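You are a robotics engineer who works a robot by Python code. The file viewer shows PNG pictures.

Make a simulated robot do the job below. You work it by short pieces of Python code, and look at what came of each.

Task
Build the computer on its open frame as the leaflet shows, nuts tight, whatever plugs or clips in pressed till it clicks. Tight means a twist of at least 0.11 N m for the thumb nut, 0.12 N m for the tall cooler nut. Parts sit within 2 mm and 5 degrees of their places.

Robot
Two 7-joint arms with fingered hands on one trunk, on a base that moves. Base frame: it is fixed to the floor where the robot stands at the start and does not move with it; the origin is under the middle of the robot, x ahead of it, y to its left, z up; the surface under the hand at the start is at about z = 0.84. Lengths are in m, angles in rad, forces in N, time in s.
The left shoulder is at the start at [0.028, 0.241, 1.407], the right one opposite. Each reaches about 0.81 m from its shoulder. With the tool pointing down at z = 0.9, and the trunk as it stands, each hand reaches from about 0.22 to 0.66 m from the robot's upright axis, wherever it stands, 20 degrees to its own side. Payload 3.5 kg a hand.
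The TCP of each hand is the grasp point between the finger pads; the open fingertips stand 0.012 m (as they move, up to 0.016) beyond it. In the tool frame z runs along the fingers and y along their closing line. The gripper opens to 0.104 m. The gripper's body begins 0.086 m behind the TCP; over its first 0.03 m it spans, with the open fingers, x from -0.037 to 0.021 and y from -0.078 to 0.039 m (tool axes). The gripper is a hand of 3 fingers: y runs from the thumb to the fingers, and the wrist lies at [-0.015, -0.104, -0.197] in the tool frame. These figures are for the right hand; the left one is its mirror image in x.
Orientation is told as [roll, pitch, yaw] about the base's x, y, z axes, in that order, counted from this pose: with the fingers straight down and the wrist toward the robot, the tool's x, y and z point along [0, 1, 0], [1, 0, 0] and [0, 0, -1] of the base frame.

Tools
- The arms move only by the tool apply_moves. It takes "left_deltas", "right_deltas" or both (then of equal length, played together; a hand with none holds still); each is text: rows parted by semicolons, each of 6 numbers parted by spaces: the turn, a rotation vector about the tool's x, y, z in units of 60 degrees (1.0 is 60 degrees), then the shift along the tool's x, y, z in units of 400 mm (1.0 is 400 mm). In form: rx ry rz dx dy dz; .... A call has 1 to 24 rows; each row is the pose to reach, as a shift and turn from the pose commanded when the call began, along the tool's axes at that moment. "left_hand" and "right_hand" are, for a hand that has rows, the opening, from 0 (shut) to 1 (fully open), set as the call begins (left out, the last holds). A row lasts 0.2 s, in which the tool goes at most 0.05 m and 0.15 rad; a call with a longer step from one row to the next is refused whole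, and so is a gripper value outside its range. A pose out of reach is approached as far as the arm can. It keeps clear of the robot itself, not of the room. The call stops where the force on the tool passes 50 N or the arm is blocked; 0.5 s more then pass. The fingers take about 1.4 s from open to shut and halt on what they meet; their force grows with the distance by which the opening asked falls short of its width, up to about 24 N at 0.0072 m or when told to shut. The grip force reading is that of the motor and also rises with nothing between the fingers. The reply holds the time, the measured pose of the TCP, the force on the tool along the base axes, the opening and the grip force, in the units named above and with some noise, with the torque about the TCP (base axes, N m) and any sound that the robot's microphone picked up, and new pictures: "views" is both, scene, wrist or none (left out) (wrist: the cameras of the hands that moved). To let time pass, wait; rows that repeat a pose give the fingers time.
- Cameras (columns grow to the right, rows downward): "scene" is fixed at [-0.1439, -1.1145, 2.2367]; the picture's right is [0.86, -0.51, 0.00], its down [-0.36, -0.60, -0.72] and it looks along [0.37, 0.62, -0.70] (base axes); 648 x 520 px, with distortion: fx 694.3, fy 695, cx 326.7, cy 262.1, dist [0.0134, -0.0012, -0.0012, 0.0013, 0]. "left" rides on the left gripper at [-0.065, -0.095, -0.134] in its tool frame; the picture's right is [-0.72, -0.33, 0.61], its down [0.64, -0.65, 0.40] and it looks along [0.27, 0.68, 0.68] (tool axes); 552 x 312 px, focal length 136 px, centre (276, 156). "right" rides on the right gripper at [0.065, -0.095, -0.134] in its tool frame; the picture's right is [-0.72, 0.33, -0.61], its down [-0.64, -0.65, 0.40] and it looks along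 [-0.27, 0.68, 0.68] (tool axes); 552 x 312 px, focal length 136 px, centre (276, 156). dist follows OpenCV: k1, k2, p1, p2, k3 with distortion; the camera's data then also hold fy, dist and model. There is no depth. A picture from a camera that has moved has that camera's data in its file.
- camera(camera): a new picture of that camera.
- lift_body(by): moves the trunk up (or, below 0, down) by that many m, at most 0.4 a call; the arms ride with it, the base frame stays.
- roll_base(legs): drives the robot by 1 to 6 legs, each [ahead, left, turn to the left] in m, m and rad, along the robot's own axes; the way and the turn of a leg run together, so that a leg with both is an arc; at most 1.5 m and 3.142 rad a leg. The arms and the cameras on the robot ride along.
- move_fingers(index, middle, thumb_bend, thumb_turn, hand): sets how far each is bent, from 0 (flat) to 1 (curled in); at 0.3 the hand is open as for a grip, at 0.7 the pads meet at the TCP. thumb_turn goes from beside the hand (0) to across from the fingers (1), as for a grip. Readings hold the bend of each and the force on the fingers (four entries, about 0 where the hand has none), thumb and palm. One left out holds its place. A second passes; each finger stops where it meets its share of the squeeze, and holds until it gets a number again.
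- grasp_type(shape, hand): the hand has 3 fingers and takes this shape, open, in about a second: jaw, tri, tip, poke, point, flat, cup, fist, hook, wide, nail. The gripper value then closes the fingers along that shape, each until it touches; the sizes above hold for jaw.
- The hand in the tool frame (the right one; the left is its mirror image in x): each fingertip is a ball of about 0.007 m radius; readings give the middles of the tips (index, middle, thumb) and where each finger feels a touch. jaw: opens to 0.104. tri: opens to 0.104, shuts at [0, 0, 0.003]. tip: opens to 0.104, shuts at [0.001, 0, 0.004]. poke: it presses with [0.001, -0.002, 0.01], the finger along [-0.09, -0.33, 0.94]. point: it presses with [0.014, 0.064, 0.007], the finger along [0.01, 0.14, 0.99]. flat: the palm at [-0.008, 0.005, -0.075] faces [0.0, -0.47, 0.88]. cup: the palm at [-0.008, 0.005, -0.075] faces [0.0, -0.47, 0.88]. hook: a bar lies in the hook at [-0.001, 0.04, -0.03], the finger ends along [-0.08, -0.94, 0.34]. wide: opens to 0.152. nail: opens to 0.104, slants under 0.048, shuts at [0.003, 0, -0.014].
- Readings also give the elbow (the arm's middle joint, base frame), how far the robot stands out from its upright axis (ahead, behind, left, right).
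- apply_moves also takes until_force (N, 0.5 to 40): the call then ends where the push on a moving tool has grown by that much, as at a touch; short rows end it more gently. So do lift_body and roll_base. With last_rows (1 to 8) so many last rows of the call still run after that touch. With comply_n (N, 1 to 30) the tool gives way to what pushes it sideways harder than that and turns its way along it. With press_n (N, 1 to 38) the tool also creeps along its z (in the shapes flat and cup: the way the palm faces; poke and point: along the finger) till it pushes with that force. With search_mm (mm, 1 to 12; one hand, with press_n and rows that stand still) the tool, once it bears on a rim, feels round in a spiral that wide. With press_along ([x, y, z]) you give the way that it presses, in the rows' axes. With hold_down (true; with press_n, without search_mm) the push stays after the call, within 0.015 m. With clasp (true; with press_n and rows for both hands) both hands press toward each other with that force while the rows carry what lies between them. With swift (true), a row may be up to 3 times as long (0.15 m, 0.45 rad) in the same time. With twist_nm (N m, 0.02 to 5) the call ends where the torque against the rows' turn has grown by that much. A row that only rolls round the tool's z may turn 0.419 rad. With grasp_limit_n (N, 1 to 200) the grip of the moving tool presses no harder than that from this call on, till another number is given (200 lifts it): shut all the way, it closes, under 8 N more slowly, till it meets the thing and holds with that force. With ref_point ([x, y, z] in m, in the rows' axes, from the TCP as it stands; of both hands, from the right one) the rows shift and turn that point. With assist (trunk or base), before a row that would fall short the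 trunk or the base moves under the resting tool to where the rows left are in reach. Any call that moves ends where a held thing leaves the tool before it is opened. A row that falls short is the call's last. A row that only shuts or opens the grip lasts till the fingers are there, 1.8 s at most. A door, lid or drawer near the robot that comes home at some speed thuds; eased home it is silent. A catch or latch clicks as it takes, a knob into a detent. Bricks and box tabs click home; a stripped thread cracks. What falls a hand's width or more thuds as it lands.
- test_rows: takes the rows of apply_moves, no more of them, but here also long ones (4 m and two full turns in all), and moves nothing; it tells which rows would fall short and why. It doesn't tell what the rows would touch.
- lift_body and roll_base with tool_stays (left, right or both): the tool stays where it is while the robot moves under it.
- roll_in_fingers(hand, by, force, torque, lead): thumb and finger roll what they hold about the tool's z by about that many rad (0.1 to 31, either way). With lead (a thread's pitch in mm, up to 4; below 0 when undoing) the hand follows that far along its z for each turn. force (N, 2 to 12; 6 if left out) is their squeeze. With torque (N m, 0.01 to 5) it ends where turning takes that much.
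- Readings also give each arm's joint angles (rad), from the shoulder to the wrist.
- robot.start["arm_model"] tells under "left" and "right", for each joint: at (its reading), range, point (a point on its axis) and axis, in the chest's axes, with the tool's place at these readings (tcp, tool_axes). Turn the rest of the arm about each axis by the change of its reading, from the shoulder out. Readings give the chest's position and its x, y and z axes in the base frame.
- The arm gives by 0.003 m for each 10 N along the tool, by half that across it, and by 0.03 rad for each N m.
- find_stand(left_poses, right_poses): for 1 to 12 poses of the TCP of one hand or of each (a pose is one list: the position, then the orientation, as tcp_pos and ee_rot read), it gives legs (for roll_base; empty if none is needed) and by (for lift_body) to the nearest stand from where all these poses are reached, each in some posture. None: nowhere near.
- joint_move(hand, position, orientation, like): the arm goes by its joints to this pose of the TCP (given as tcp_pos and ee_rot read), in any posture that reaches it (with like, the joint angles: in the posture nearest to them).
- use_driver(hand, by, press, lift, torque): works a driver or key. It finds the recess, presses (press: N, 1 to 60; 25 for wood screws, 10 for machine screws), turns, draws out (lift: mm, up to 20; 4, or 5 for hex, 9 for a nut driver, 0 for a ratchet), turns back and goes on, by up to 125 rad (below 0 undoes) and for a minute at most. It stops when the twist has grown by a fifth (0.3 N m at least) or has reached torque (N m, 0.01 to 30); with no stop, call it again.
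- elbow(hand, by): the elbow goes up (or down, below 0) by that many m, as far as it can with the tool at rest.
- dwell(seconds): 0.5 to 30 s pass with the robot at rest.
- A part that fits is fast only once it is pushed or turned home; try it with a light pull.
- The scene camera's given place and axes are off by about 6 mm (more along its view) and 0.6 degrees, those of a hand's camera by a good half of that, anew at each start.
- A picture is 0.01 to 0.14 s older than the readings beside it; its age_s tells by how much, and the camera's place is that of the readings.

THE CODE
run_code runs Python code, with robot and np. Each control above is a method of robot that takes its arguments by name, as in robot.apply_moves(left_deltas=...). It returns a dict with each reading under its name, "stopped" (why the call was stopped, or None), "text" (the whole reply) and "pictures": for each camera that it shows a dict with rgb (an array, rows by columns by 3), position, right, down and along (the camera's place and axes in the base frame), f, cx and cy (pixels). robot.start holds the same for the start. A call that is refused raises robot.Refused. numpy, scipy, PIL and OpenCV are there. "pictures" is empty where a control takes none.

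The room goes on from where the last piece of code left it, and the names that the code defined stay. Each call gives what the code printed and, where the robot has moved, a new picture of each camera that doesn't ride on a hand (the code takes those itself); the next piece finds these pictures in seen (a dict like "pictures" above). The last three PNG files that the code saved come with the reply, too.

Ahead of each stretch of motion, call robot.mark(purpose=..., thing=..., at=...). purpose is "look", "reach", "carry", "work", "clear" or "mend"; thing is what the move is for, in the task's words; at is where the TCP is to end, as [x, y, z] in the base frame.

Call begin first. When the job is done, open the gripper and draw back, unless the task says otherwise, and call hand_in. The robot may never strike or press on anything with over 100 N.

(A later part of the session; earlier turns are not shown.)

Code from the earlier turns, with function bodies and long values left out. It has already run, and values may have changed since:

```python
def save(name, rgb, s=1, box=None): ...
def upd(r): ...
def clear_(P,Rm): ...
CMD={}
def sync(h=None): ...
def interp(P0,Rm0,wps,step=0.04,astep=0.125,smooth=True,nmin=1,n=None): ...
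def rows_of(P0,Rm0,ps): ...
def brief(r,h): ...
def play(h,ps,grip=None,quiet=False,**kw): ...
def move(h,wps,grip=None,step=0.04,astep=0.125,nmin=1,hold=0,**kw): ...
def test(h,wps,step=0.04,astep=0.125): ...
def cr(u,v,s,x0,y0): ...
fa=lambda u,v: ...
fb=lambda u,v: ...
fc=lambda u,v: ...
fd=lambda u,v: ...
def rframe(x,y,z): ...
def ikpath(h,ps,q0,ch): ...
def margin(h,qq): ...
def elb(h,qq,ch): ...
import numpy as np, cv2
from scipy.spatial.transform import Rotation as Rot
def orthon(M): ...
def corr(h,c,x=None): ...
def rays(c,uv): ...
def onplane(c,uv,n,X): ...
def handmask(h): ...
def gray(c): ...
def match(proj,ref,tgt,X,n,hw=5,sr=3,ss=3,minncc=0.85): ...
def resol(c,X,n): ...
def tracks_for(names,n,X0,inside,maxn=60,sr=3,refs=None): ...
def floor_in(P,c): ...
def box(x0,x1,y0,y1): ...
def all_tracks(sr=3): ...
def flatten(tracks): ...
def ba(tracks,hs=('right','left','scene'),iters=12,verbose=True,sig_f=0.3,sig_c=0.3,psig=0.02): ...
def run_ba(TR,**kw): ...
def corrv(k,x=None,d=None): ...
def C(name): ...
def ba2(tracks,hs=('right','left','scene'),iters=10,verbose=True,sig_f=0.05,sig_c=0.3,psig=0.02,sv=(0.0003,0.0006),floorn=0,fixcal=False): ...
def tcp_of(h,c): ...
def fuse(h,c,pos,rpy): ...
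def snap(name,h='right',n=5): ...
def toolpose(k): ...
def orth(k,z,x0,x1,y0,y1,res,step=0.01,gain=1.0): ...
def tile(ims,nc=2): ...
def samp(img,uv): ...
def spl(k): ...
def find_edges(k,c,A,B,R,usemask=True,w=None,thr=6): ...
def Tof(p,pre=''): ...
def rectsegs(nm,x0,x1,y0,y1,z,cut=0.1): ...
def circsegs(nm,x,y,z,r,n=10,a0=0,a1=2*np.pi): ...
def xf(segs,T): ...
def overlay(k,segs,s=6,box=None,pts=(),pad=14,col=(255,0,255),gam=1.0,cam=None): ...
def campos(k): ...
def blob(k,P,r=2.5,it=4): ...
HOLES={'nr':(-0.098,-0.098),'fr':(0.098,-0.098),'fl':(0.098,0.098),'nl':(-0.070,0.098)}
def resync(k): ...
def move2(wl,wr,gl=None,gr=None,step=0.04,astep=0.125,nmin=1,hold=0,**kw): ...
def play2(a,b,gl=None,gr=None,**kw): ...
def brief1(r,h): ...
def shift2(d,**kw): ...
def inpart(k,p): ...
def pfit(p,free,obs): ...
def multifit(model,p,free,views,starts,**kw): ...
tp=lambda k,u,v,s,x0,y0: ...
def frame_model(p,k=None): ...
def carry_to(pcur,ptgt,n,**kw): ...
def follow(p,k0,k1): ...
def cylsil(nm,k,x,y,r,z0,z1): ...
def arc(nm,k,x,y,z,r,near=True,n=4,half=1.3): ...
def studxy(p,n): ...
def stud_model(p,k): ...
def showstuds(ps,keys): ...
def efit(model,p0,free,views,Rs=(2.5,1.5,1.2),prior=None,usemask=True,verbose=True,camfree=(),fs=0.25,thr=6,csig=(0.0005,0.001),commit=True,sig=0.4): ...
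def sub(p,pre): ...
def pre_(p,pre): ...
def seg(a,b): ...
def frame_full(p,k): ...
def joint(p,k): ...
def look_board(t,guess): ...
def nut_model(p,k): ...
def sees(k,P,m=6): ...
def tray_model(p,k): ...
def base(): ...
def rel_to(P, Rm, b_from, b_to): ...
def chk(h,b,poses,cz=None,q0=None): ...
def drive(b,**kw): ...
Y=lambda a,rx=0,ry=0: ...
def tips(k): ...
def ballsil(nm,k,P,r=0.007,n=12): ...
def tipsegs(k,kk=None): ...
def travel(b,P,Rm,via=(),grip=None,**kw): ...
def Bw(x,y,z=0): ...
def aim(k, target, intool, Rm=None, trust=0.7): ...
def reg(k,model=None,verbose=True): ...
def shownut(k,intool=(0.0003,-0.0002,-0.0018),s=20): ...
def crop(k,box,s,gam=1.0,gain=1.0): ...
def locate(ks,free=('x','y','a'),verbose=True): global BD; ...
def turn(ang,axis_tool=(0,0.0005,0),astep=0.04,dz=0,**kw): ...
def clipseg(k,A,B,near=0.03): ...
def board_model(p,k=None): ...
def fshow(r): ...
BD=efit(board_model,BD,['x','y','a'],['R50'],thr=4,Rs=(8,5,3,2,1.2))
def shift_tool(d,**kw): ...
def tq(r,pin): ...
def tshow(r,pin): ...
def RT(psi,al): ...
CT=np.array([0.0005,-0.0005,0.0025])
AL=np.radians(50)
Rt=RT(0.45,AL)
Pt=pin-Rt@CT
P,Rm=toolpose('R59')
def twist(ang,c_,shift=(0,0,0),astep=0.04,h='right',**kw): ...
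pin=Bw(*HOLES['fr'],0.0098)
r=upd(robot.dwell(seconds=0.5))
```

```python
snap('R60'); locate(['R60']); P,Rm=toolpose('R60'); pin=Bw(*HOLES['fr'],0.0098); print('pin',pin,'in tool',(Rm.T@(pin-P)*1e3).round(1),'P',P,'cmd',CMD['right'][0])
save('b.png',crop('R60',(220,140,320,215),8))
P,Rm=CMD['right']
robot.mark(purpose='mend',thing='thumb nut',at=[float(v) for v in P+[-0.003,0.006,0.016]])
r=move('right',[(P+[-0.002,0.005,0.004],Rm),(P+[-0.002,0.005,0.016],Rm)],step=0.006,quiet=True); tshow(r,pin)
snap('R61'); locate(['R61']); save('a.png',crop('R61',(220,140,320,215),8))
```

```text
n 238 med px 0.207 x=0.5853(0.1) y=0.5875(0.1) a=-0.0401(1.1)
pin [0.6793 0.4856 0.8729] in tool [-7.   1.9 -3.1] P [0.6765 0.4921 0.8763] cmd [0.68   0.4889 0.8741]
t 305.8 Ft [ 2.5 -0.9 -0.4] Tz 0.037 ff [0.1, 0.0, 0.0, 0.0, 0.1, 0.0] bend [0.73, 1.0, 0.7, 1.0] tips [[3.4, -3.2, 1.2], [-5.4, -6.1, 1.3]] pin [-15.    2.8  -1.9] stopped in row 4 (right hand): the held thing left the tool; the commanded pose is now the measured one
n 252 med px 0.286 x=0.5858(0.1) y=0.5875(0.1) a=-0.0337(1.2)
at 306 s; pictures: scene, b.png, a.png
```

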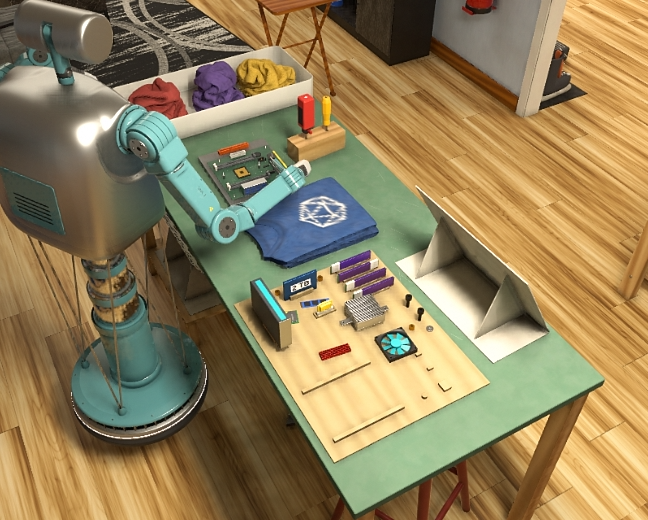

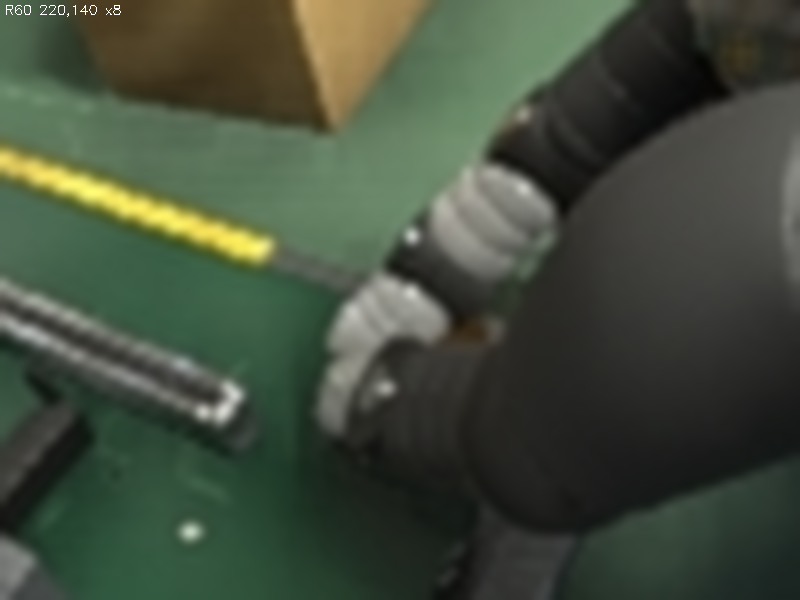

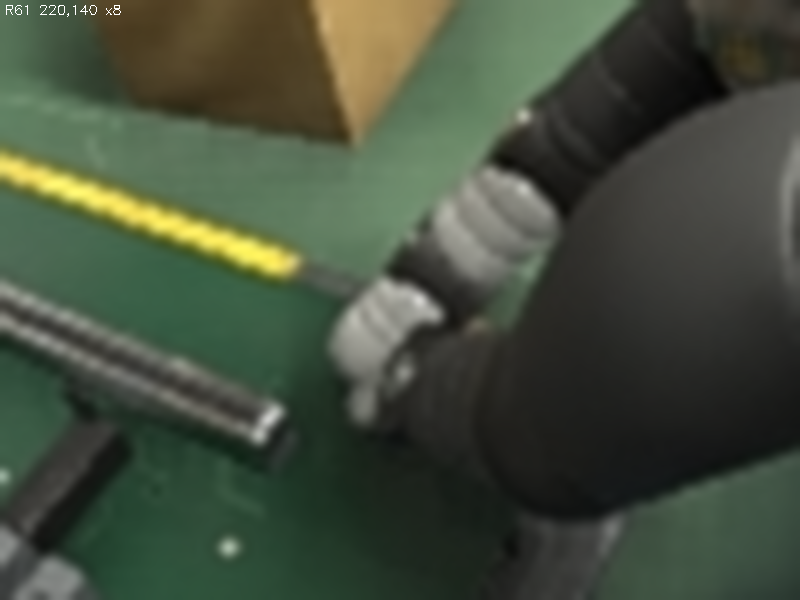

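```python
pin=Bw(*HOLES['fr'],0.0098); Rs_=Y(0.6); P,Rm=CMD['right']
OFF=np.array([-0.0052,-0.0005,0])
Pq=np.r_[pin[:2],0.8757]-Rs_@OFF
robot.mark(purpose='mend',thing='thumb nut',at=[float(v) for v in Pq])
r=move('right',[(P+[0,0.002,0.008],Rm),(Pq+[0,0,0.017],Rs_)],astep=0.14,grip=0.22,quiet=True); tshow(r,pin)
r=upd(robot.move_fingers(index=0.52,middle=0.61,thumb_bend=0.615,hand='right')); print(r['right_fingertips'],r['right_bend'])
snap('R62'); locate(['R62']); P,Rm=toolpose('R62'); pin=Bw(*HOLES['fr'],0.0098); print('pin',pin,'in tool',(Rm.T@(pin-P)*1e3).round(1),'P',P,'cmd',CMD['right'][0])
save('a.png',overlay('R62',{},8,box=(220,140,320,215),pts=[Bw(*HOLES['fr'],0.013)]))
```

```text
t 307.8 Ft [0.1 0.6 0. ] Tz 0.018 ff [0.0, 0.1, 0.0, 0.1, 0.0, 0.1] bend [0.61, 0.93, 0.62, 1.0] tips [[-1.1, 18.0, 3.9], [0.1, -19.5, 3.4]] pin [-3.6 -0.7 18.5] 
[[0.0059, 0.0309, 0.0044], [-0.0097, 0.0057, -0.0233], [0.0001, -0.0195, 0.0034]] [0.52, 0.79, 0.61, 1.0]
n 320 med px 0.185 x=0.5856(0.0) y=0.5871(0.0) a=-0.0483(1.0)
pin [0.6787 0.4844 0.8729] in tool [-4.5 -2.7 17.9] P [0.6784 0.4896 0.8908] cmd [0.6779 0.4908 0.8927]
at 309 s; pictures: scene, a.png
```

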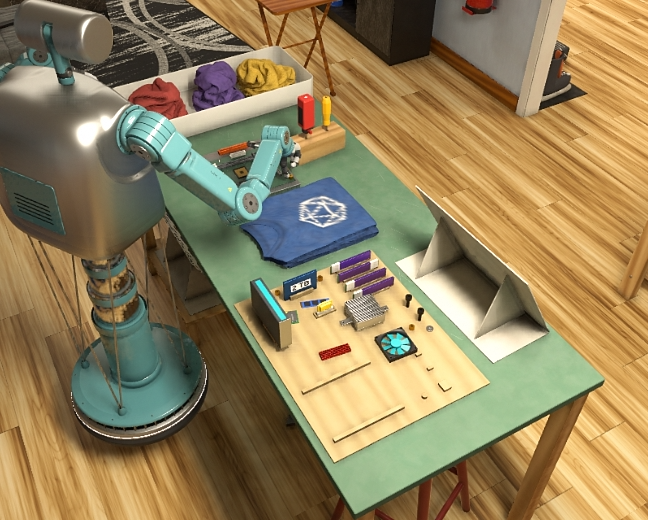

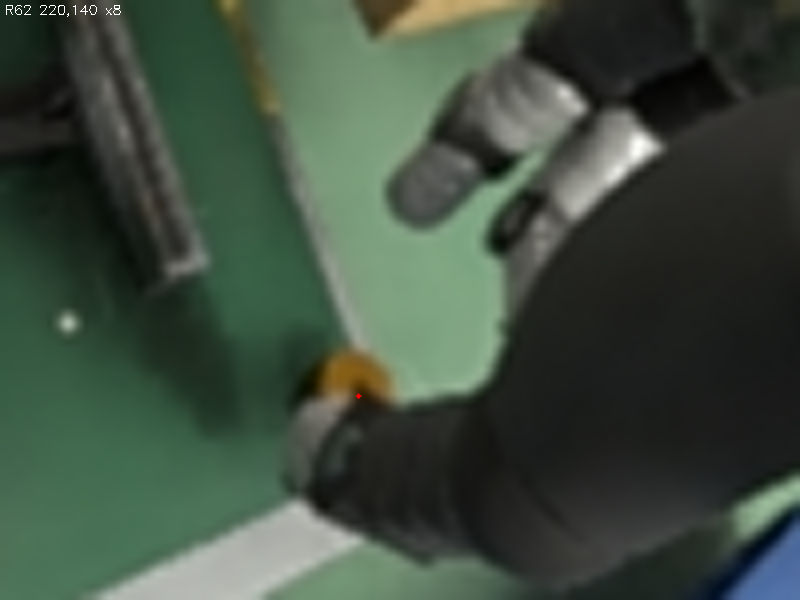

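```python
Pq=np.r_[pin[:2],0.8760]-Rs_@OFF
r=move('right',[(Pq+[0,0,0.012],Rs_)],nmin=4,quiet=True); tshow(r,pin); print(r['right_fingertips'],r['right_bend'])
if r['right_bend'][1]<0.63:
    r=move('right',[(Pq,Rs_)],step=0.005,until_force=3,quiet=True); tshow(r,pin); print(r['right_fingertips'],r['right_bend'])
snap('R63'); locate(['R63']); P,Rm=toolpose('R63'); pin=Bw(*HOLES['fr'],0.0098); print('pin',pin,'in tool',(Rm.T@(pin-P)*1e3).round(1),'P',P,'cmd',CMD['right'][0])
save('a.png',overlay('R63',{},8,box=(220,140,320,215),pts=[Bw(*HOLES['fr'],0.013)]))
```

```text
t 310.4 Ft [ 0.1  0.6 -0.7] Tz -0.012 ff [0.1, 0.1, 0.0, 0.1, 0.0, 0.0] bend [0.52, 0.71, 0.62, 1.0] tips [[5.9, 30.9, 4.4], [0.1, -19.5, 3.4]] pin [-4.5 -1.3 12.9] 
[[0.0059, 0.0309, 0.0044], [-0.0104, 0.0107, -0.0051], [0.0001, -0.0195, 0.0034]] [0.52, 0.71, 0.62, 1.0]
n 337 med px 0.214 x=0.5857(0.0) y=0.5870(0.0) a=-0.0423(1.0)
pin [0.6795 0.4849 0.8729] in tool [-4.4 -0.2 13.2] P [0.6771 0.4886 0.8861] cmd [0.6762 0.489  0.888 ]
at 310 s; pictures: scene, a.png
```

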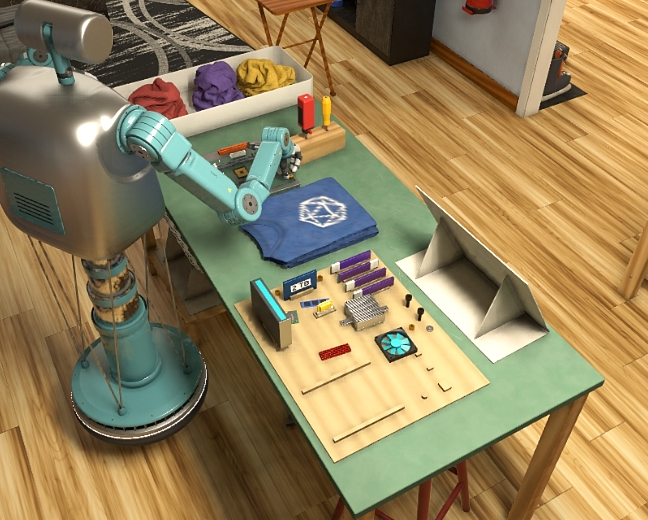

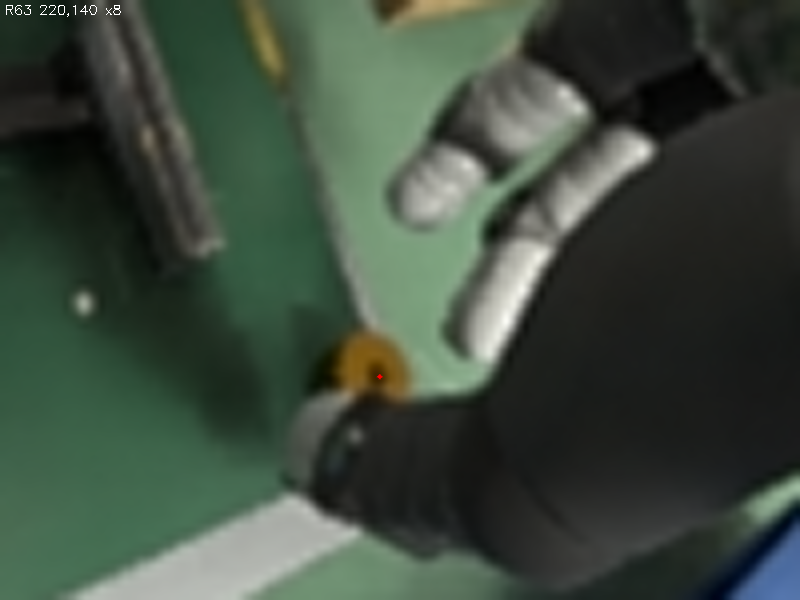

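```python
r=upd(robot.move_fingers(middle=0.61,hand='right')); print(r['right_fingertips'],r['right_bend'])
pin=np.array([0.6794,0.4848,0.8729]); Pq=np.r_[pin[:2],0.8760]-Rs_@OFF+np.array([-0.0006,0.0004,0.0014])
if r['right_bend'][1]<0.64:
    r=move('right',[(Pq,Rs_)],step=0.005,until_force=3,quiet=True); tshow(r,pin); print(r['right_fingertips'],r['right_bend'])
snap('R64'); locate(['R64']); P,Rm=toolpose('R64'); pin=Bw(*HOLES['fr'],0.0098); print('pin',pin,'in tool',(Rm.T@(pin-P)*1e3).round(1),'P',P,'cmd',CMD['right'][0])
save('a.png',overlay('R64',{},8,box=(220,140,320,215),pts=[Bw(*HOLES['fr'],0.013)]))
```

```text
[[0.0059, 0.0309, 0.0044], [-0.0111, 0.0189, 0.0042], [0.0001, -0.0195, 0.0034]] [0.52, 0.61, 0.62, 1.0]
t 312.3 Ft [ 0.5 -0.  -0.8] Tz 0.010 ff [0.0, 0.1, 0.0, 0.0, 0.5, 0.0] bend [0.52, 0.61, 0.61, 1.0] tips [[5.9, 30.9, 4.4], [0.1, -19.5, 3.4]] pin [-6.  -0.3  2.3] 
[[0.0059, 0.0309, 0.0044], [-0.0111, 0.0189, 0.0042], [0.0001, -0.0195, 0.0034]] [0.52, 0.61, 0.61, 1.0]
n 321 med px 0.168 x=0.5848(0.0) y=0.5877(0.0) a=-0.0457(1.3)
pin [0.6782 0.4853 0.8729] in tool [-4.9 -0.8  2.7] P [0.6761 0.4898 0.8756] cmd [0.6763 0.4898 0.8774]
at 312 s; pictures: scene, a.png
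```

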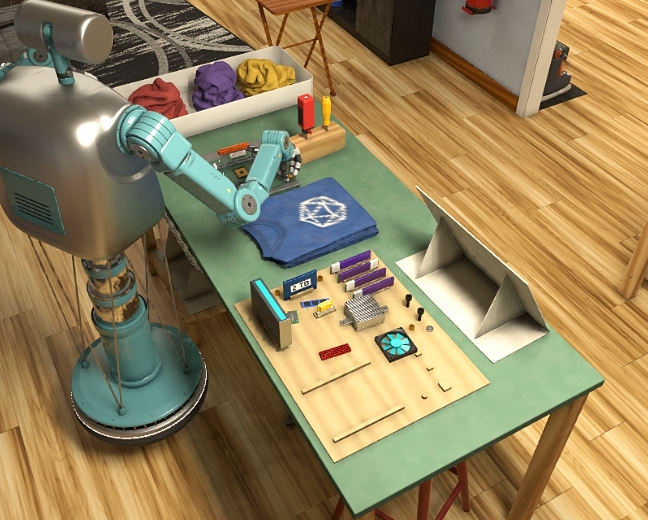

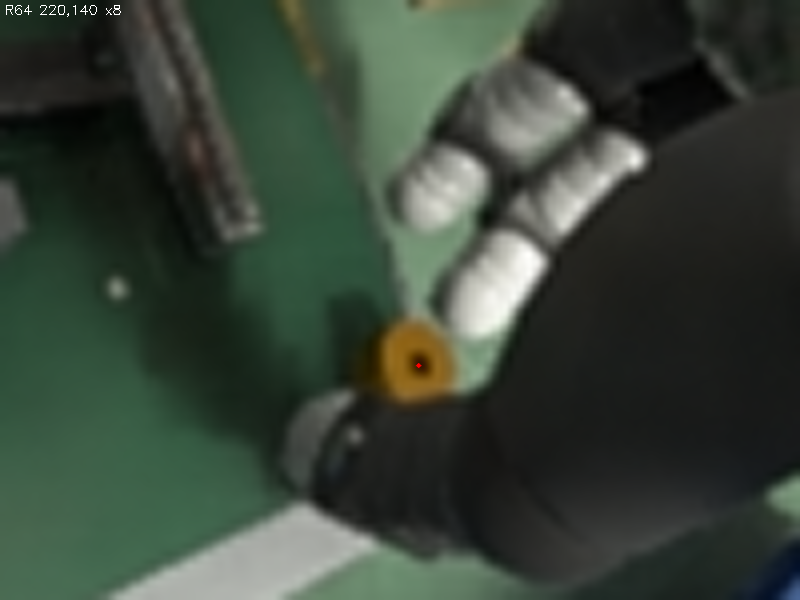

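```python
pin=np.array([0.6786,0.4851,0.8729])
robot.mark(purpose='work',thing='thumb nut',at=[float(v) for v in CMD['right'][0]])
def fs(r): print('   tips',(np.array(r['right_fingertips'])*1e3).round(1).tolist(),'T',r['right_ft_torque'],'touch',[None if t is None else (np.array(t)*1e3).round(1).tolist() for t in r.get('right_touch',[])])
r=upd(robot.move_fingers(middle=0.74,thumb_bend=0.74,hand='right')); tshow(r,pin); fs(r)
r=upd(robot.dwell(seconds=0.5)); tshow(r,pin); fs(r)
snap('R65'); save('a.png',overlay('R65',{},8,box=(220,140,320,215),pts=[Bw(*HOLES['fr'],0.013)]))
```

```text
t 313.5 Ft [-1.3 -0.2 -1.4] Tz 0.039 ff [0.1, 9.4, 0.0, 0.0, 10.1, 0.1] bend [0.52, 0.71, 0.69, 1.0] tips [[5.9, 30.9, 4.4], [1.1, -12.5, 3.7]] pin [-3.6 -0.9  2.7] 
   tips [[5.9, 30.9, 4.4], [-12.7, 7.5, 0.4], [1.1, -12.5, 3.7]] T [-0.04, 0.06, 0.04] touch [None, [-7.3, 5.7, 3.6], [1.4, -9.4, 7.7]]
t 314.0 Ft [-3.2  0.6 -1.7] Tz 0.034 ff [0.0, 10.4, 0.0, 0.1, 11.0, 0.0] bend [0.52, 0.71, 0.68, 1.0] tips [[5.9, 30.9, 4.4], [2.4, -12.1, 4.6]] pin [-3.2 -0.8  2.4] 
   tips [[5.9, 30.9, 4.4], [-10.5, 7.5, 0.3], [2.4, -12.1, 4.6]] T [-0.02, 0.08, 0.04] touch [None, [-6.7, 5.2, 5.6], [2.1, -10.3, 7.2]]
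at 314 s; pictures: scene, a.png
```

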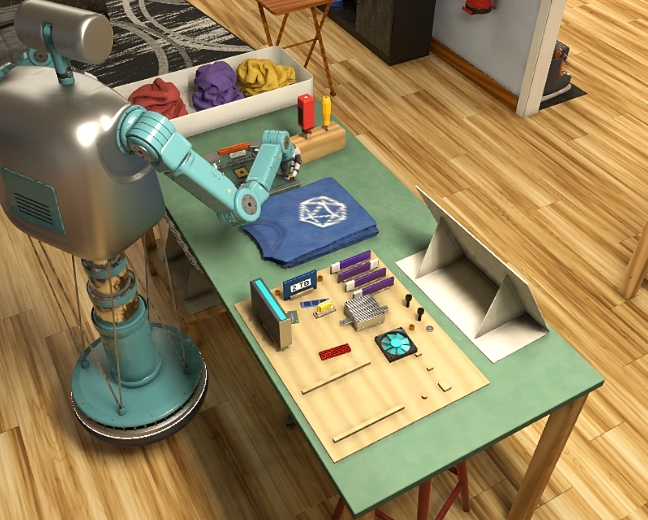

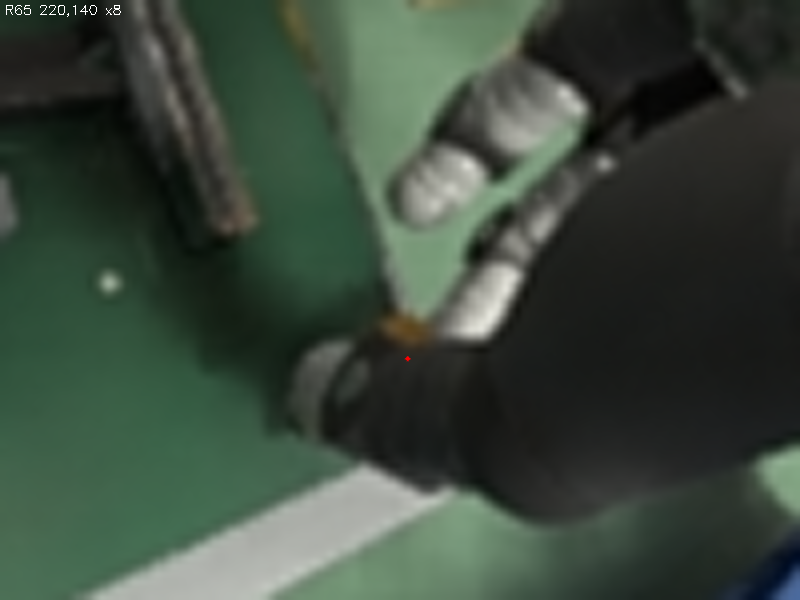

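```python
P,Rm=CMD['right']; c_=P+Rm@np.array([-0.0052,-0.0006,0])
r=twist(-0.75,c_,shift=Rm@np.array([-0.001,0,0]),astep=0.125,twist_nm=0.13); tshow(r,pin); fs(r); print(r['right_ee_rot'])
snap('R66'); locate(['R66']); P,Rm=toolpose('R66'); print('pin in tool',(Rm.T@(Bw(*HOLES['fr'],0.0098)-P)*1e3).round(1)); save('a.png',overlay('R66',{},8,box=(220,140,320,215),pts=[Bw(*HOLES['fr'],0.013)]))
```

```text
t 315.6 Ft [-5.7  3.  -0.1] Tz 0.045 ff [0.0, 13.7, 0.1, 0.0, 12.0, 0.0] bend [0.52, 0.7, 0.68, 1.0] tips [[7.2, 30.8, 4.1], [0.0, -14.8, 4.4]] pin [-2.3 -3.1  3.3] 
   tips [[7.2, 30.8, 4.1], [-7.0, 7.9, 2.0], [0.0, -14.8, 4.4]] T [0.02, 0.07, 0.07] touch [None, [-4.1, 4.6, 3.1], [-0.1, -11.3, 4.9]]
[-0.003, 0.007, -0.151]
n 236 med px 0.244 x=0.5865(0.0) y=0.5876(0.0) a=-0.0441(0.6)
pin in tool [-1.7 -2.   3.5]
at 316 s; pictures: scene, a.png
```

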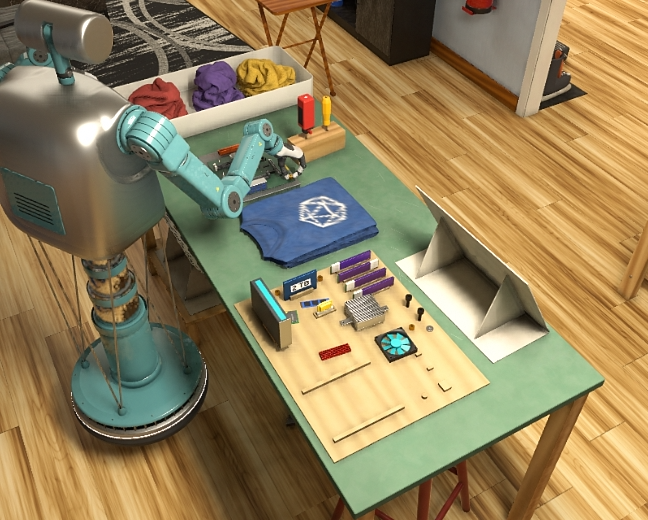

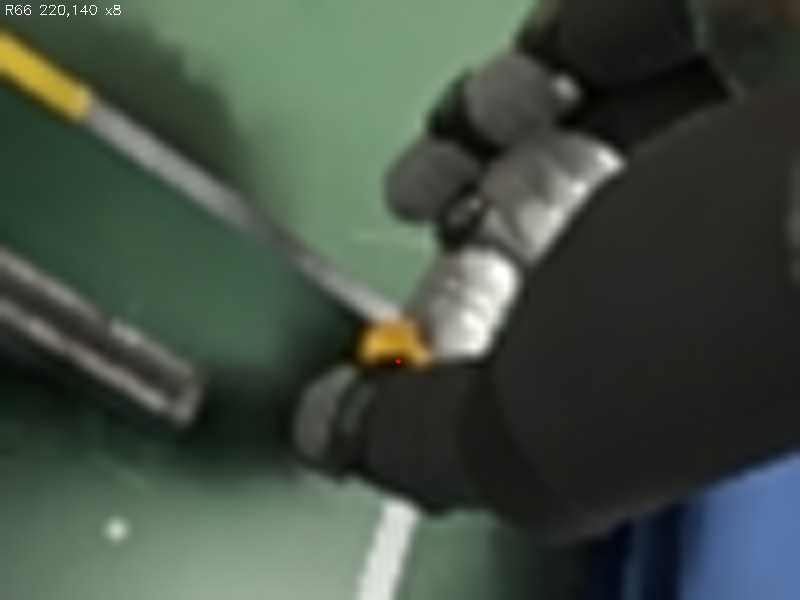

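```python
pin=Bw(*HOLES['fr'],0.0098)
r=shift_tool([-0.003,0.0015,0],quiet=True); tshow(r,pin); fs(r)
for i in range(4):
    r=upd(robot.dwell(seconds=0.5)); tshow(r,pin); fs(r)
snap('R67'); locate(['R67']); P,Rm=toolpose('R67'); print('pin in tool',(Rm.T@(Bw(*HOLES['fr'],0.0098)-P)*1e3).round(1)); save('a.png',overlay('R67',{},8,box=(220,140,320,215),pts=[Bw(*HOLES['fr'],0.013)]))
```

```text
t 316.0 Ft [-0.4 -0.6 -3. ] Tz 0.030 ff [0.0, 11.0, 0.0, 0.0, 14.2, 0.0] bend [0.52, 0.71, 0.67, 1.0] tips [[7.2, 30.8, 4.1], [0.0, -14.8, 4.4]] pin [-1.5 -2.   3.2] 
   tips [[7.2, 30.8, 4.1], [-7.0, 7.9, 2.0], [0.0, -14.8, 4.4]] T [0.03, 0.09, 0.03] touch [None, [-4.2, 3.8, 2.4], [0.5, -12.3, 6.5]]
t 316.5 Ft [-1.1 -0.6 -2.8] Tz 0.008 ff [0.0, 10.6, 0.1, 0.0, 14.2, 0.0] bend [0.52, 0.71, 0.67, 1.0] tips [[7.2, 30.8, 4.1], [0.0, -14.8, 4.4]] pin [-1.4 -2.1  3.2] 
   tips [[7.2, 30.8, 4.1], [-7.0, 7.9, 2.0], [0.0, -14.8, 4.4]] T [0.07, 0.07, 0.01] touch [None, [-4.4, 3.6, 2.6], [1.1, -11.9, 6.2]]
t 317.0 Ft [-1.  -0.9 -2.4] Tz 0.021 ff [0.0, 10.7, 0.0, 0.1, 14.3, 0.1] bend [0.52, 0.71, 0.67, 1.0] tips [[7.2, 30.8, 4.1], [0.0, -14.8, 4.4]] pin [-1.4 -2.1  3.2] 
   tips [[7.2, 30.8, 4.1], [-7.0, 7.9, 2.0], [0.0, -14.8, 4.4]] T [0.05, 0.08, 0.02] touch [None, [-4.1, 3.4, 2.6], [1.2, -12.3, 6.1]]
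t 317.5 Ft [-0.6 -0.2 -2.9] Tz 0.028 ff [0.0, 10.6, 0.1, 0.0, 14.2, 0.0] bend [0.52, 0.71, 0.67, 1.0] tips [[7.2, 30.8, 4.1], [0.0, -14.8, 4.4]] pin [-1.4 -2.1  3.2] 
   tips [[7.2, 30.8, 4.1], [-7.0, 7.9, 2.0], [0.0, -14.8, 4.4]] T [0.04, 0.08, 0.03] touch [None, [-3.7, 4.1, 3.1], [1.3, -12.1, 6.3]]
t 318.0 Ft [-0.9 -0.9 -2.5] Tz 0.040 ff [0.0, 10.7, 0.1, 0.1, 14.3, 0.1] bend [0.52, 0.71, 0.67, 1.0] tips [[7.2, 30.8, 4.1], [0.0, -14.8, 4.4]] pin [-1.4 -2.1  3.2] 
   tips [[7.2, 30.8, 4.1], [-7.0, 7.9, 2.0], [0.0, -14.8, 4.4]] T [0.05, 0.08, 0.04] touch [None, [-3.5, 3.7, 3.1], [0.5, -11.9, 5.6]]
n 238 med px 0.161 x=0.5864(0.0) y=0.5869(0.0) a=-0.0466(0.6)
pin in tool [-1.9 -2.8  3.1]
at 318 s; pictures: scene, a.png
```

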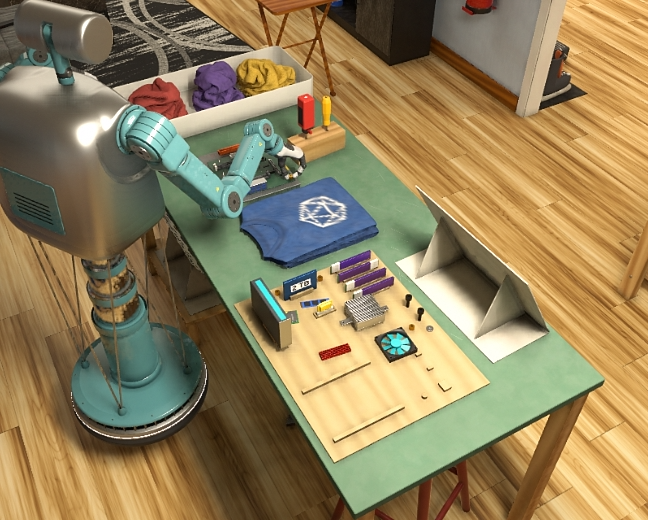

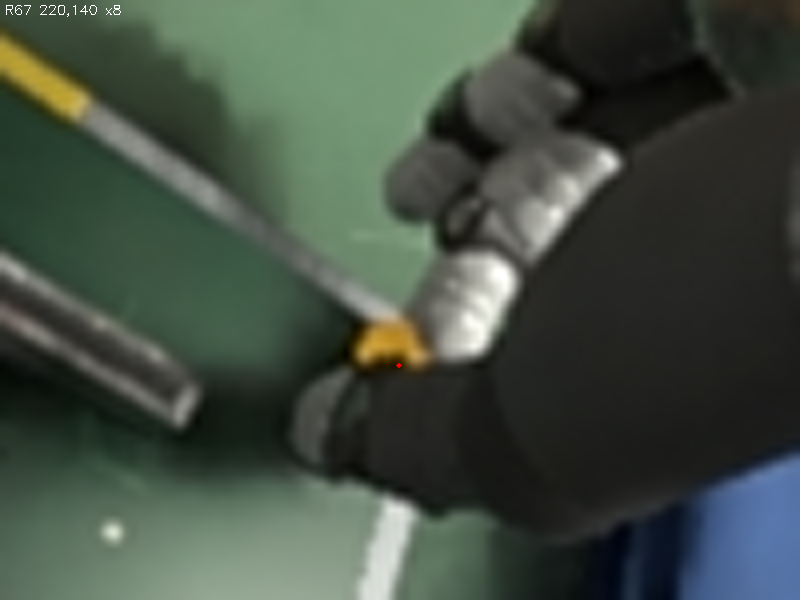

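```python
P,Rm=CMD['right']; c_=P+Rm@np.array([-0.0017,-0.0024,0])
r=twist(-0.5,c_,shift=(0,0,0.0008),astep=0.125,twist_nm=0.09); tshow(r,pin); fs(r); print(r['right_ee_rot']); print([l for l in r['text'].split('\n') if 'turn' in l or 'short' in l or 'sound' in l])
snap('R68'); locate(['R68']); P,Rm=toolpose('R68'); print('pin in tool',(Rm.T@(Bw(*HOLES['fr'],0.0098)-P)*1e3).round(1)); save('a.png',overlay('R68',{},8,box=(220,140,320,215),pts=[Bw(*HOLES['fr'],0.013)]))
```

```text
t 319.3 Ft [2.9 0.2 0.1] Tz 0.058 ff [0.1, 8.8, 0.0, 0.1, 9.1, 0.0] bend [0.52, 0.71, 0.67, 1.0] tips [[7.2, 30.8, 4.1], [0.0, -14.8, 4.4]] pin [-1.6 -2.8  4.1] 
   tips [[7.2, 30.8, 4.1], [-6.2, 8.0, 1.5], [0.0, -14.8, 4.4]] T [-0.01, -0.01, 0.05] touch [None, [-4.6, 2.8, 3.2], [-1.9, -9.9, 4.6]]
[0.004, 0.003, -0.647]
["right joints allow a turn about the tool's z of: [1.047, -2.793]"]
n 127 med px 0.226 x=0.5871(0.1) y=0.5881(0.1) a=-0.0539(1.1)
pin in tool [-2.3 -2.8  3.1]
at 319 s; pictures: scene, a.png
```

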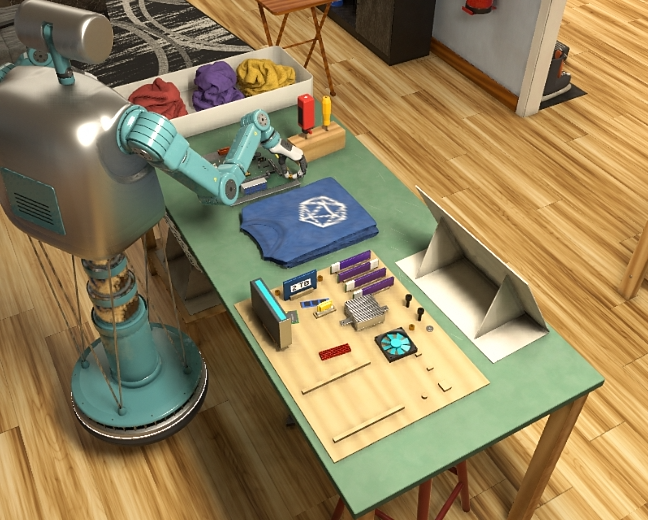

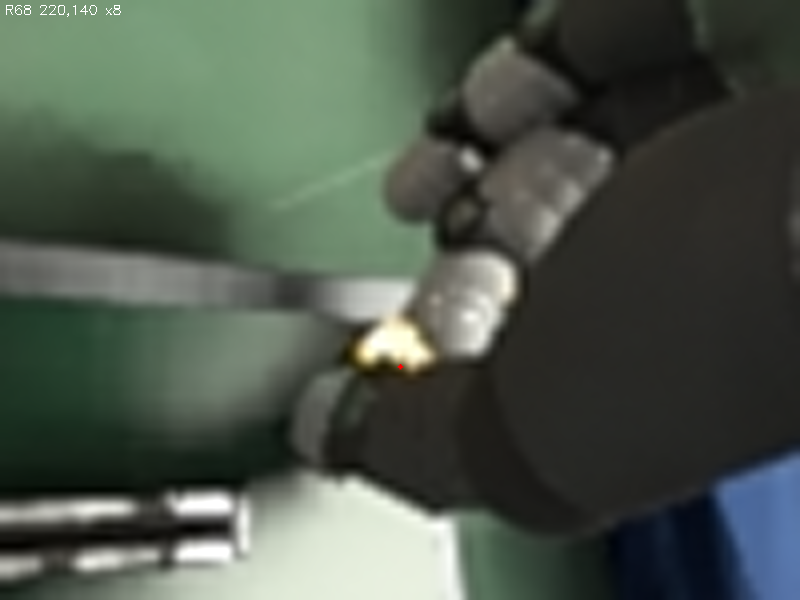

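```python
pin=np.array([0.6795,0.4848,0.8729]); P,Rm=CMD['right']; Rs_=Y(1.2)
OFF=np.array([-0.0022,0.001,0]); Pq=np.r_[pin[:2],0.8772]-Rs_@OFF
robot.mark(purpose='mend',thing='thumb nut',at=[float(v) for v in Pq])
r=upd(robot.move_fingers(middle=0.6,thumb_bend=0.6,hand='right')); fs(r)
r=move('right',[(P+[0,0,0.016],Rm),(Pq+[0,0,0.02],Rs_)],astep=0.145,step=0.02,quiet=True)
r=upd(robot.grasp_type(shape='jaw',hand='right')); fs(r)
r=move('right',[(Pq+[0,0,0.016],Rs_)],grip=0.2,nmin=5,quiet=True); fs(r)
snap('R69'); locate(['R69']); P,Rm=toolpose('R69'); pin=Bw(*HOLES['fr'],0.0098); print('pin',pin,'in tool',(Rm.T@(pin-P)*1e3).round(1),'err',((P-CMD['right'][0])*1e3).round(1)); save('a.png',overlay('R69',{},8,box=(220,140,320,215),pts=[Bw(*HOLES['fr'],0.013)]))
```

```text
tips [[5.4, 30.5, 4.1], [-10.1, 19.7, 3.8], [-0.4, -21.4, 3.3]] T [-0.03, -0.04, 0.01] touch []
   tips [[6.0, 58.2, 3.5], [-10.7, 56.9, 5.3], [0.1, -58.7, 2.2]] T [-0.01, -0.01, 0.02] touch []
   tips [[6.1, 16.6, 4.6], [-11.0, 17.8, 3.3], [-0.5, -18.4, 2.4]] T [-0.02, -0.01, -0.02] touch []
n 339 med px 0.187 x=0.5847(0.0) y=0.5856(0.0) a=-0.0463(0.5)
pin [0.6781 0.4832 0.8729] in tool [-0.7  0.4 18.8] err [ 0.1 -1.6 -1.5]
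at 327 s; pictures: scene, a.png
```

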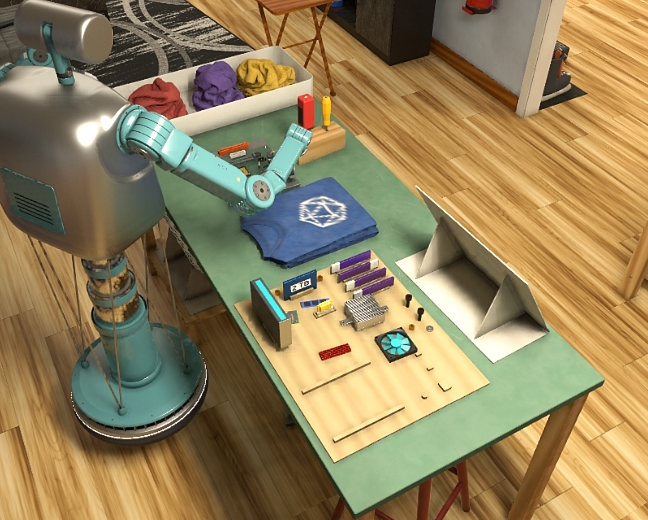

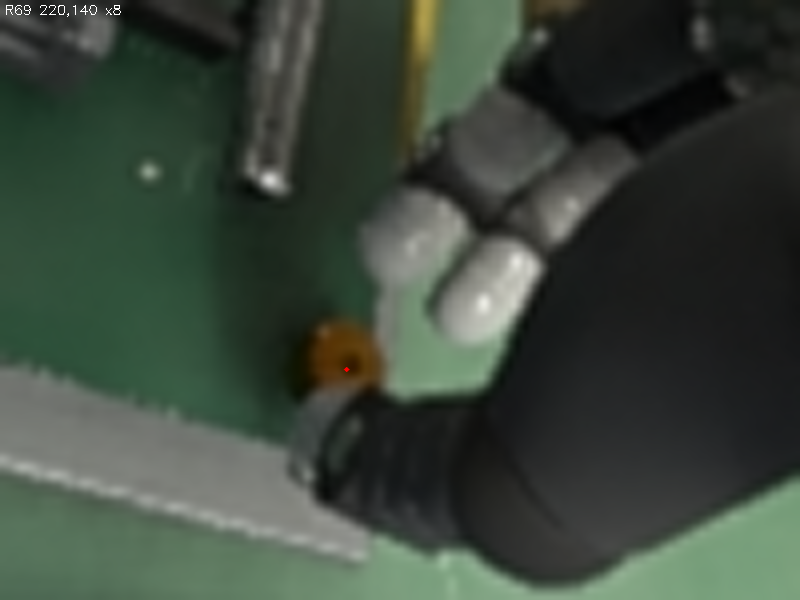

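```python
P,Rm=CMD['right']; Pq=np.r_[(P+Rm@np.array([0.0011,0,0]))[:2],0.8779]
r=move('right',[(Pq,Rs_)],step=0.006,until_force=3,quiet=True); tshow(r,pin)
robot.mark(purpose='work',thing='thumb nut',at=[float(v) for v in Pq])
r=move('right',[CMD['right']],grip=0,hold=1,quiet=True); tshow(r,pin); fs(r)
snap('R70'); locate(['R70']); P,Rm=toolpose('R70'); pin=Bw(*HOLES['fr'],0.0098); print('pin',pin,'in tool',(Rm.T@(pin-P)*1e3).round(1),'err',((P-CMD['right'][0])*1e3).round(1)); save('a.png',overlay('R70',{},8,box=(220,140,320,215),pts=[Bw(*HOLES['fr'],0.013)]))
```

```text
t 328.3 Ft [-0.1  0.  -1.3] Tz 0.020 ff [0.1, 0.0, 0.0, 0.0, 0.1, 0.0] bend [0.62, 0.61, 0.61, 1.0] tips [[6.1, 16.6, 4.6], [-0.5, -18.4, 2.4]] pin [-1.4 -1.5  3.4] 
t 330.0 Ft [ 0.8 -0.1  0.1] Tz 0.014 ff [8.9, 10.0, 0.0, 0.0, 14.9, 0.1] bend [0.7, 0.68, 0.66, 1.0] tips [[5.9, 9.0, 3.4], [2.4, -10.6, 2.0]] pin [-2.2 -1.2  2.4] 
   tips [[5.9, 9.0, 3.4], [-11.7, 9.2, 4.0], [2.4, -10.6, 2.0]] T [0.02, -0.04, 0.01] touch [[2.5, 6.4, 3.1], [-9.2, 6.3, 4.6], [-1.0, -5.2, 1.8]]
n 347 med px 0.138 x=0.5863(0.0) y=0.5865(0.0) a=-0.0461(0.5)
pin [0.6797 0.4841 0.8729] in tool [-3.1  0.4  2.7] err [ 0.6 -0.2 -2.3]
at 330 s; pictures: scene, a.png
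```

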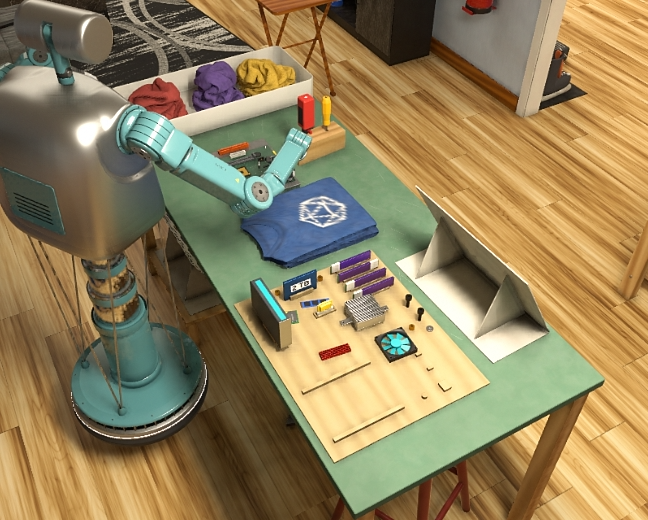

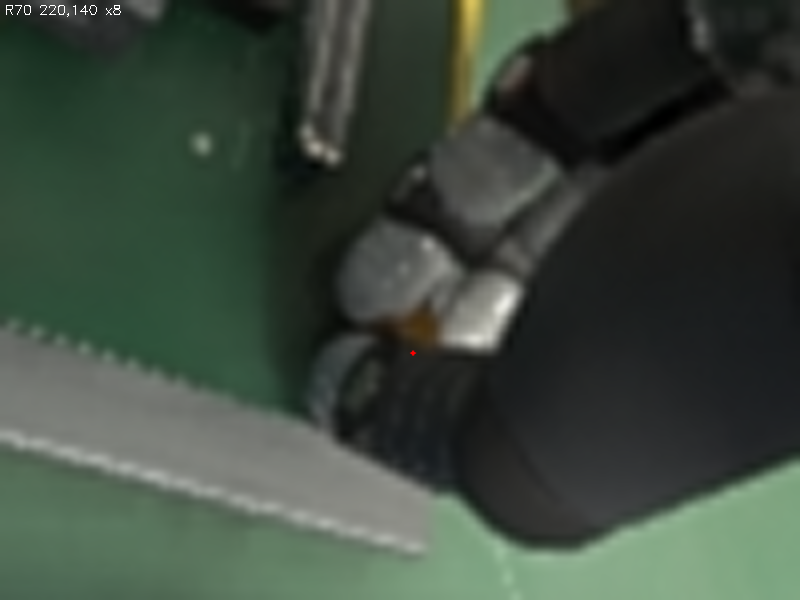

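```python
pin=np.array([0.6790,0.4838,0.8729])
P,Rm=CMD['right']; c_=P+Rm@np.array([-0.0027,0.0003,0])
r=twist(-0.9,c_,astep=0.13,twist_nm=0.13); tshow(r,pin); fs(r); print(r['right_ee_rot']); print([l for l in r['text'].split('\n') if 'turn' in l or 'short' in l or 'sound' in l])
snap('R71'); locate(['R71']); P,Rm=toolpose('R71'); print('pin in tool',(Rm.T@(Bw(*HOLES['fr'],0.0098)-P)*1e3).round(1),'err',((P-CMD['right'][0])*1e3).round(1)); save('a.png',overlay('R71',{},8,box=(220,140,320,215),pts=[Bw(*HOLES['fr'],0.013)]))
```

```text
t 331.8 Ft [4.  4.8 0.7] Tz 0.079 ff [0.0, 7.3, 0.1, 0.0, 0.0, 0.0] bend [0.71, 0.7, 0.72, 0.99] tips [[4.6, 5.2, 3.0], [7.1, 0.9, -0.9]] pin [-3.6 -4.   4. ] 
   tips [[4.6, 5.2, 3.0], [-12.3, 5.7, 4.4], [7.1, 0.9, -0.9]] T [0.03, -0.01, 0.08] touch [None, [-10.1, 1.1, 3.5], None]
[0.007, -0.005, 0.306]
["right joints allow a turn about the tool's z of: [2.094, -1.92]"]
n 257 med px 0.217 x=0.5868(0.0) y=0.5845(0.0) a=-0.0578(0.9)
pin in tool [-6.5 -4.   3.7] err [ 3.2  1.5 -1.2]
at 332 s; pictures: scene, a.png
```

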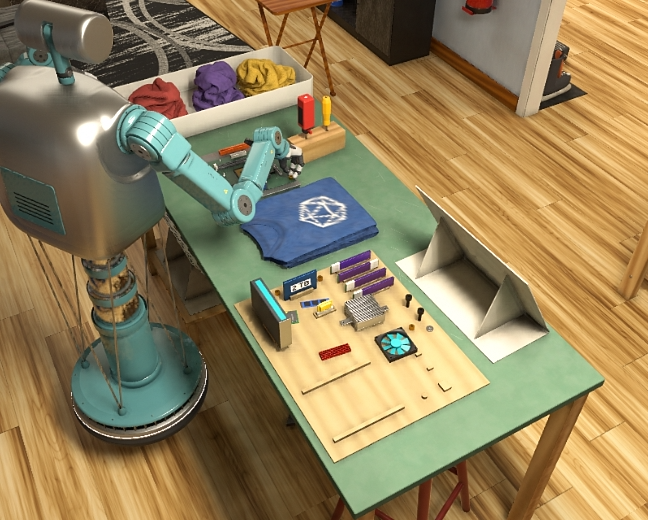

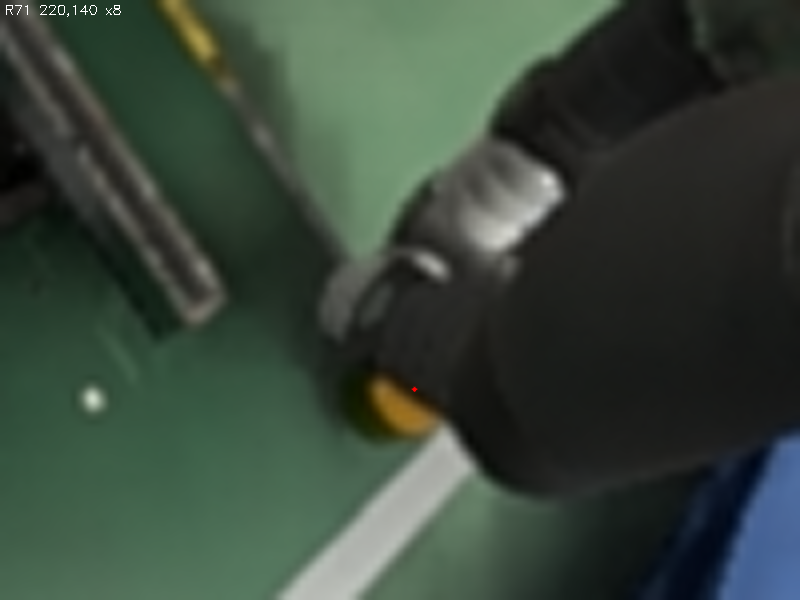

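```python
P,Rm=CMD['right']; pin=Bw(*HOLES['fr'],0.0098)
robot.mark(purpose='mend',thing='thumb nut',at=[float(v) for v in P+[0,0,0.015]])
d=Rm@np.array([0.002,0.003,0])
for i in range(2):
    r=move('right',[(P+d+[0,0,0.016],Rm)],step=0.008,quiet=True); tshow(r,pin)
    if not r['stopped']: break
Pq=np.r_[pin[:2],0.894]-Rm@np.array([0.006,0.0215,0])
r=move('right',[(Pq,Rm)],grip=0.23,nmin=4,quiet=True); fs(r)
snap('R72'); locate(['R72']); P,Ra=toolpose('R72'); pin=Bw(*HOLES['fr'],0.013); print('pin',pin,'in tool',(Ra.T@(pin-P)*1e3).round(1),'err',((P-CMD['right'][0])*1e3).round(1)); save('a.png',overlay('R72',{},8,box=(220,140,320,215),pts=[pin]))
```

```text
t 332.9 Ft [ 0.   0.5 -0.2] Tz 0.008 ff [0.0, 0.0, 0.1, 0.1, 0.0, 0.0] bend [0.71, 0.73, 0.75, 1.0] tips [[8.1, 5.1, 3.0], [2.0, 3.3, -1.6]] pin [-4.1 -4.4 11.8] stopped in row 3 (right hand): the held thing left the tool; the commanded pose is now the measured one
t 333.8 Ft [ 0.1  0.  -0.2] Tz 0.010 ff [0.1, 0.0, 0.0, 0.0, 0.1, 0.1] bend [0.71, 0.74, 0.77, 1.0] tips [[5.3, 3.1, 3.0], [-0.7, 5.4, -1.7]] pin [-10.2  -2.9  21.3] 
   tips [[6.7, 19.6, 3.2], [-11.4, 18.9, 3.8], [0.6, -20.4, 2.8]] T [0.02, 0.0, 0.0] touch []
n 294 med px 0.151 x=0.5862(0.0) y=0.5841(0.0) a=-0.0580(0.9)
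pin [0.6783 0.4805 0.8761] in tool [ 5.4 21.6 19.3] err [-0.8 -0.   1.4]
at 335 s; pictures: scene, a.png
```

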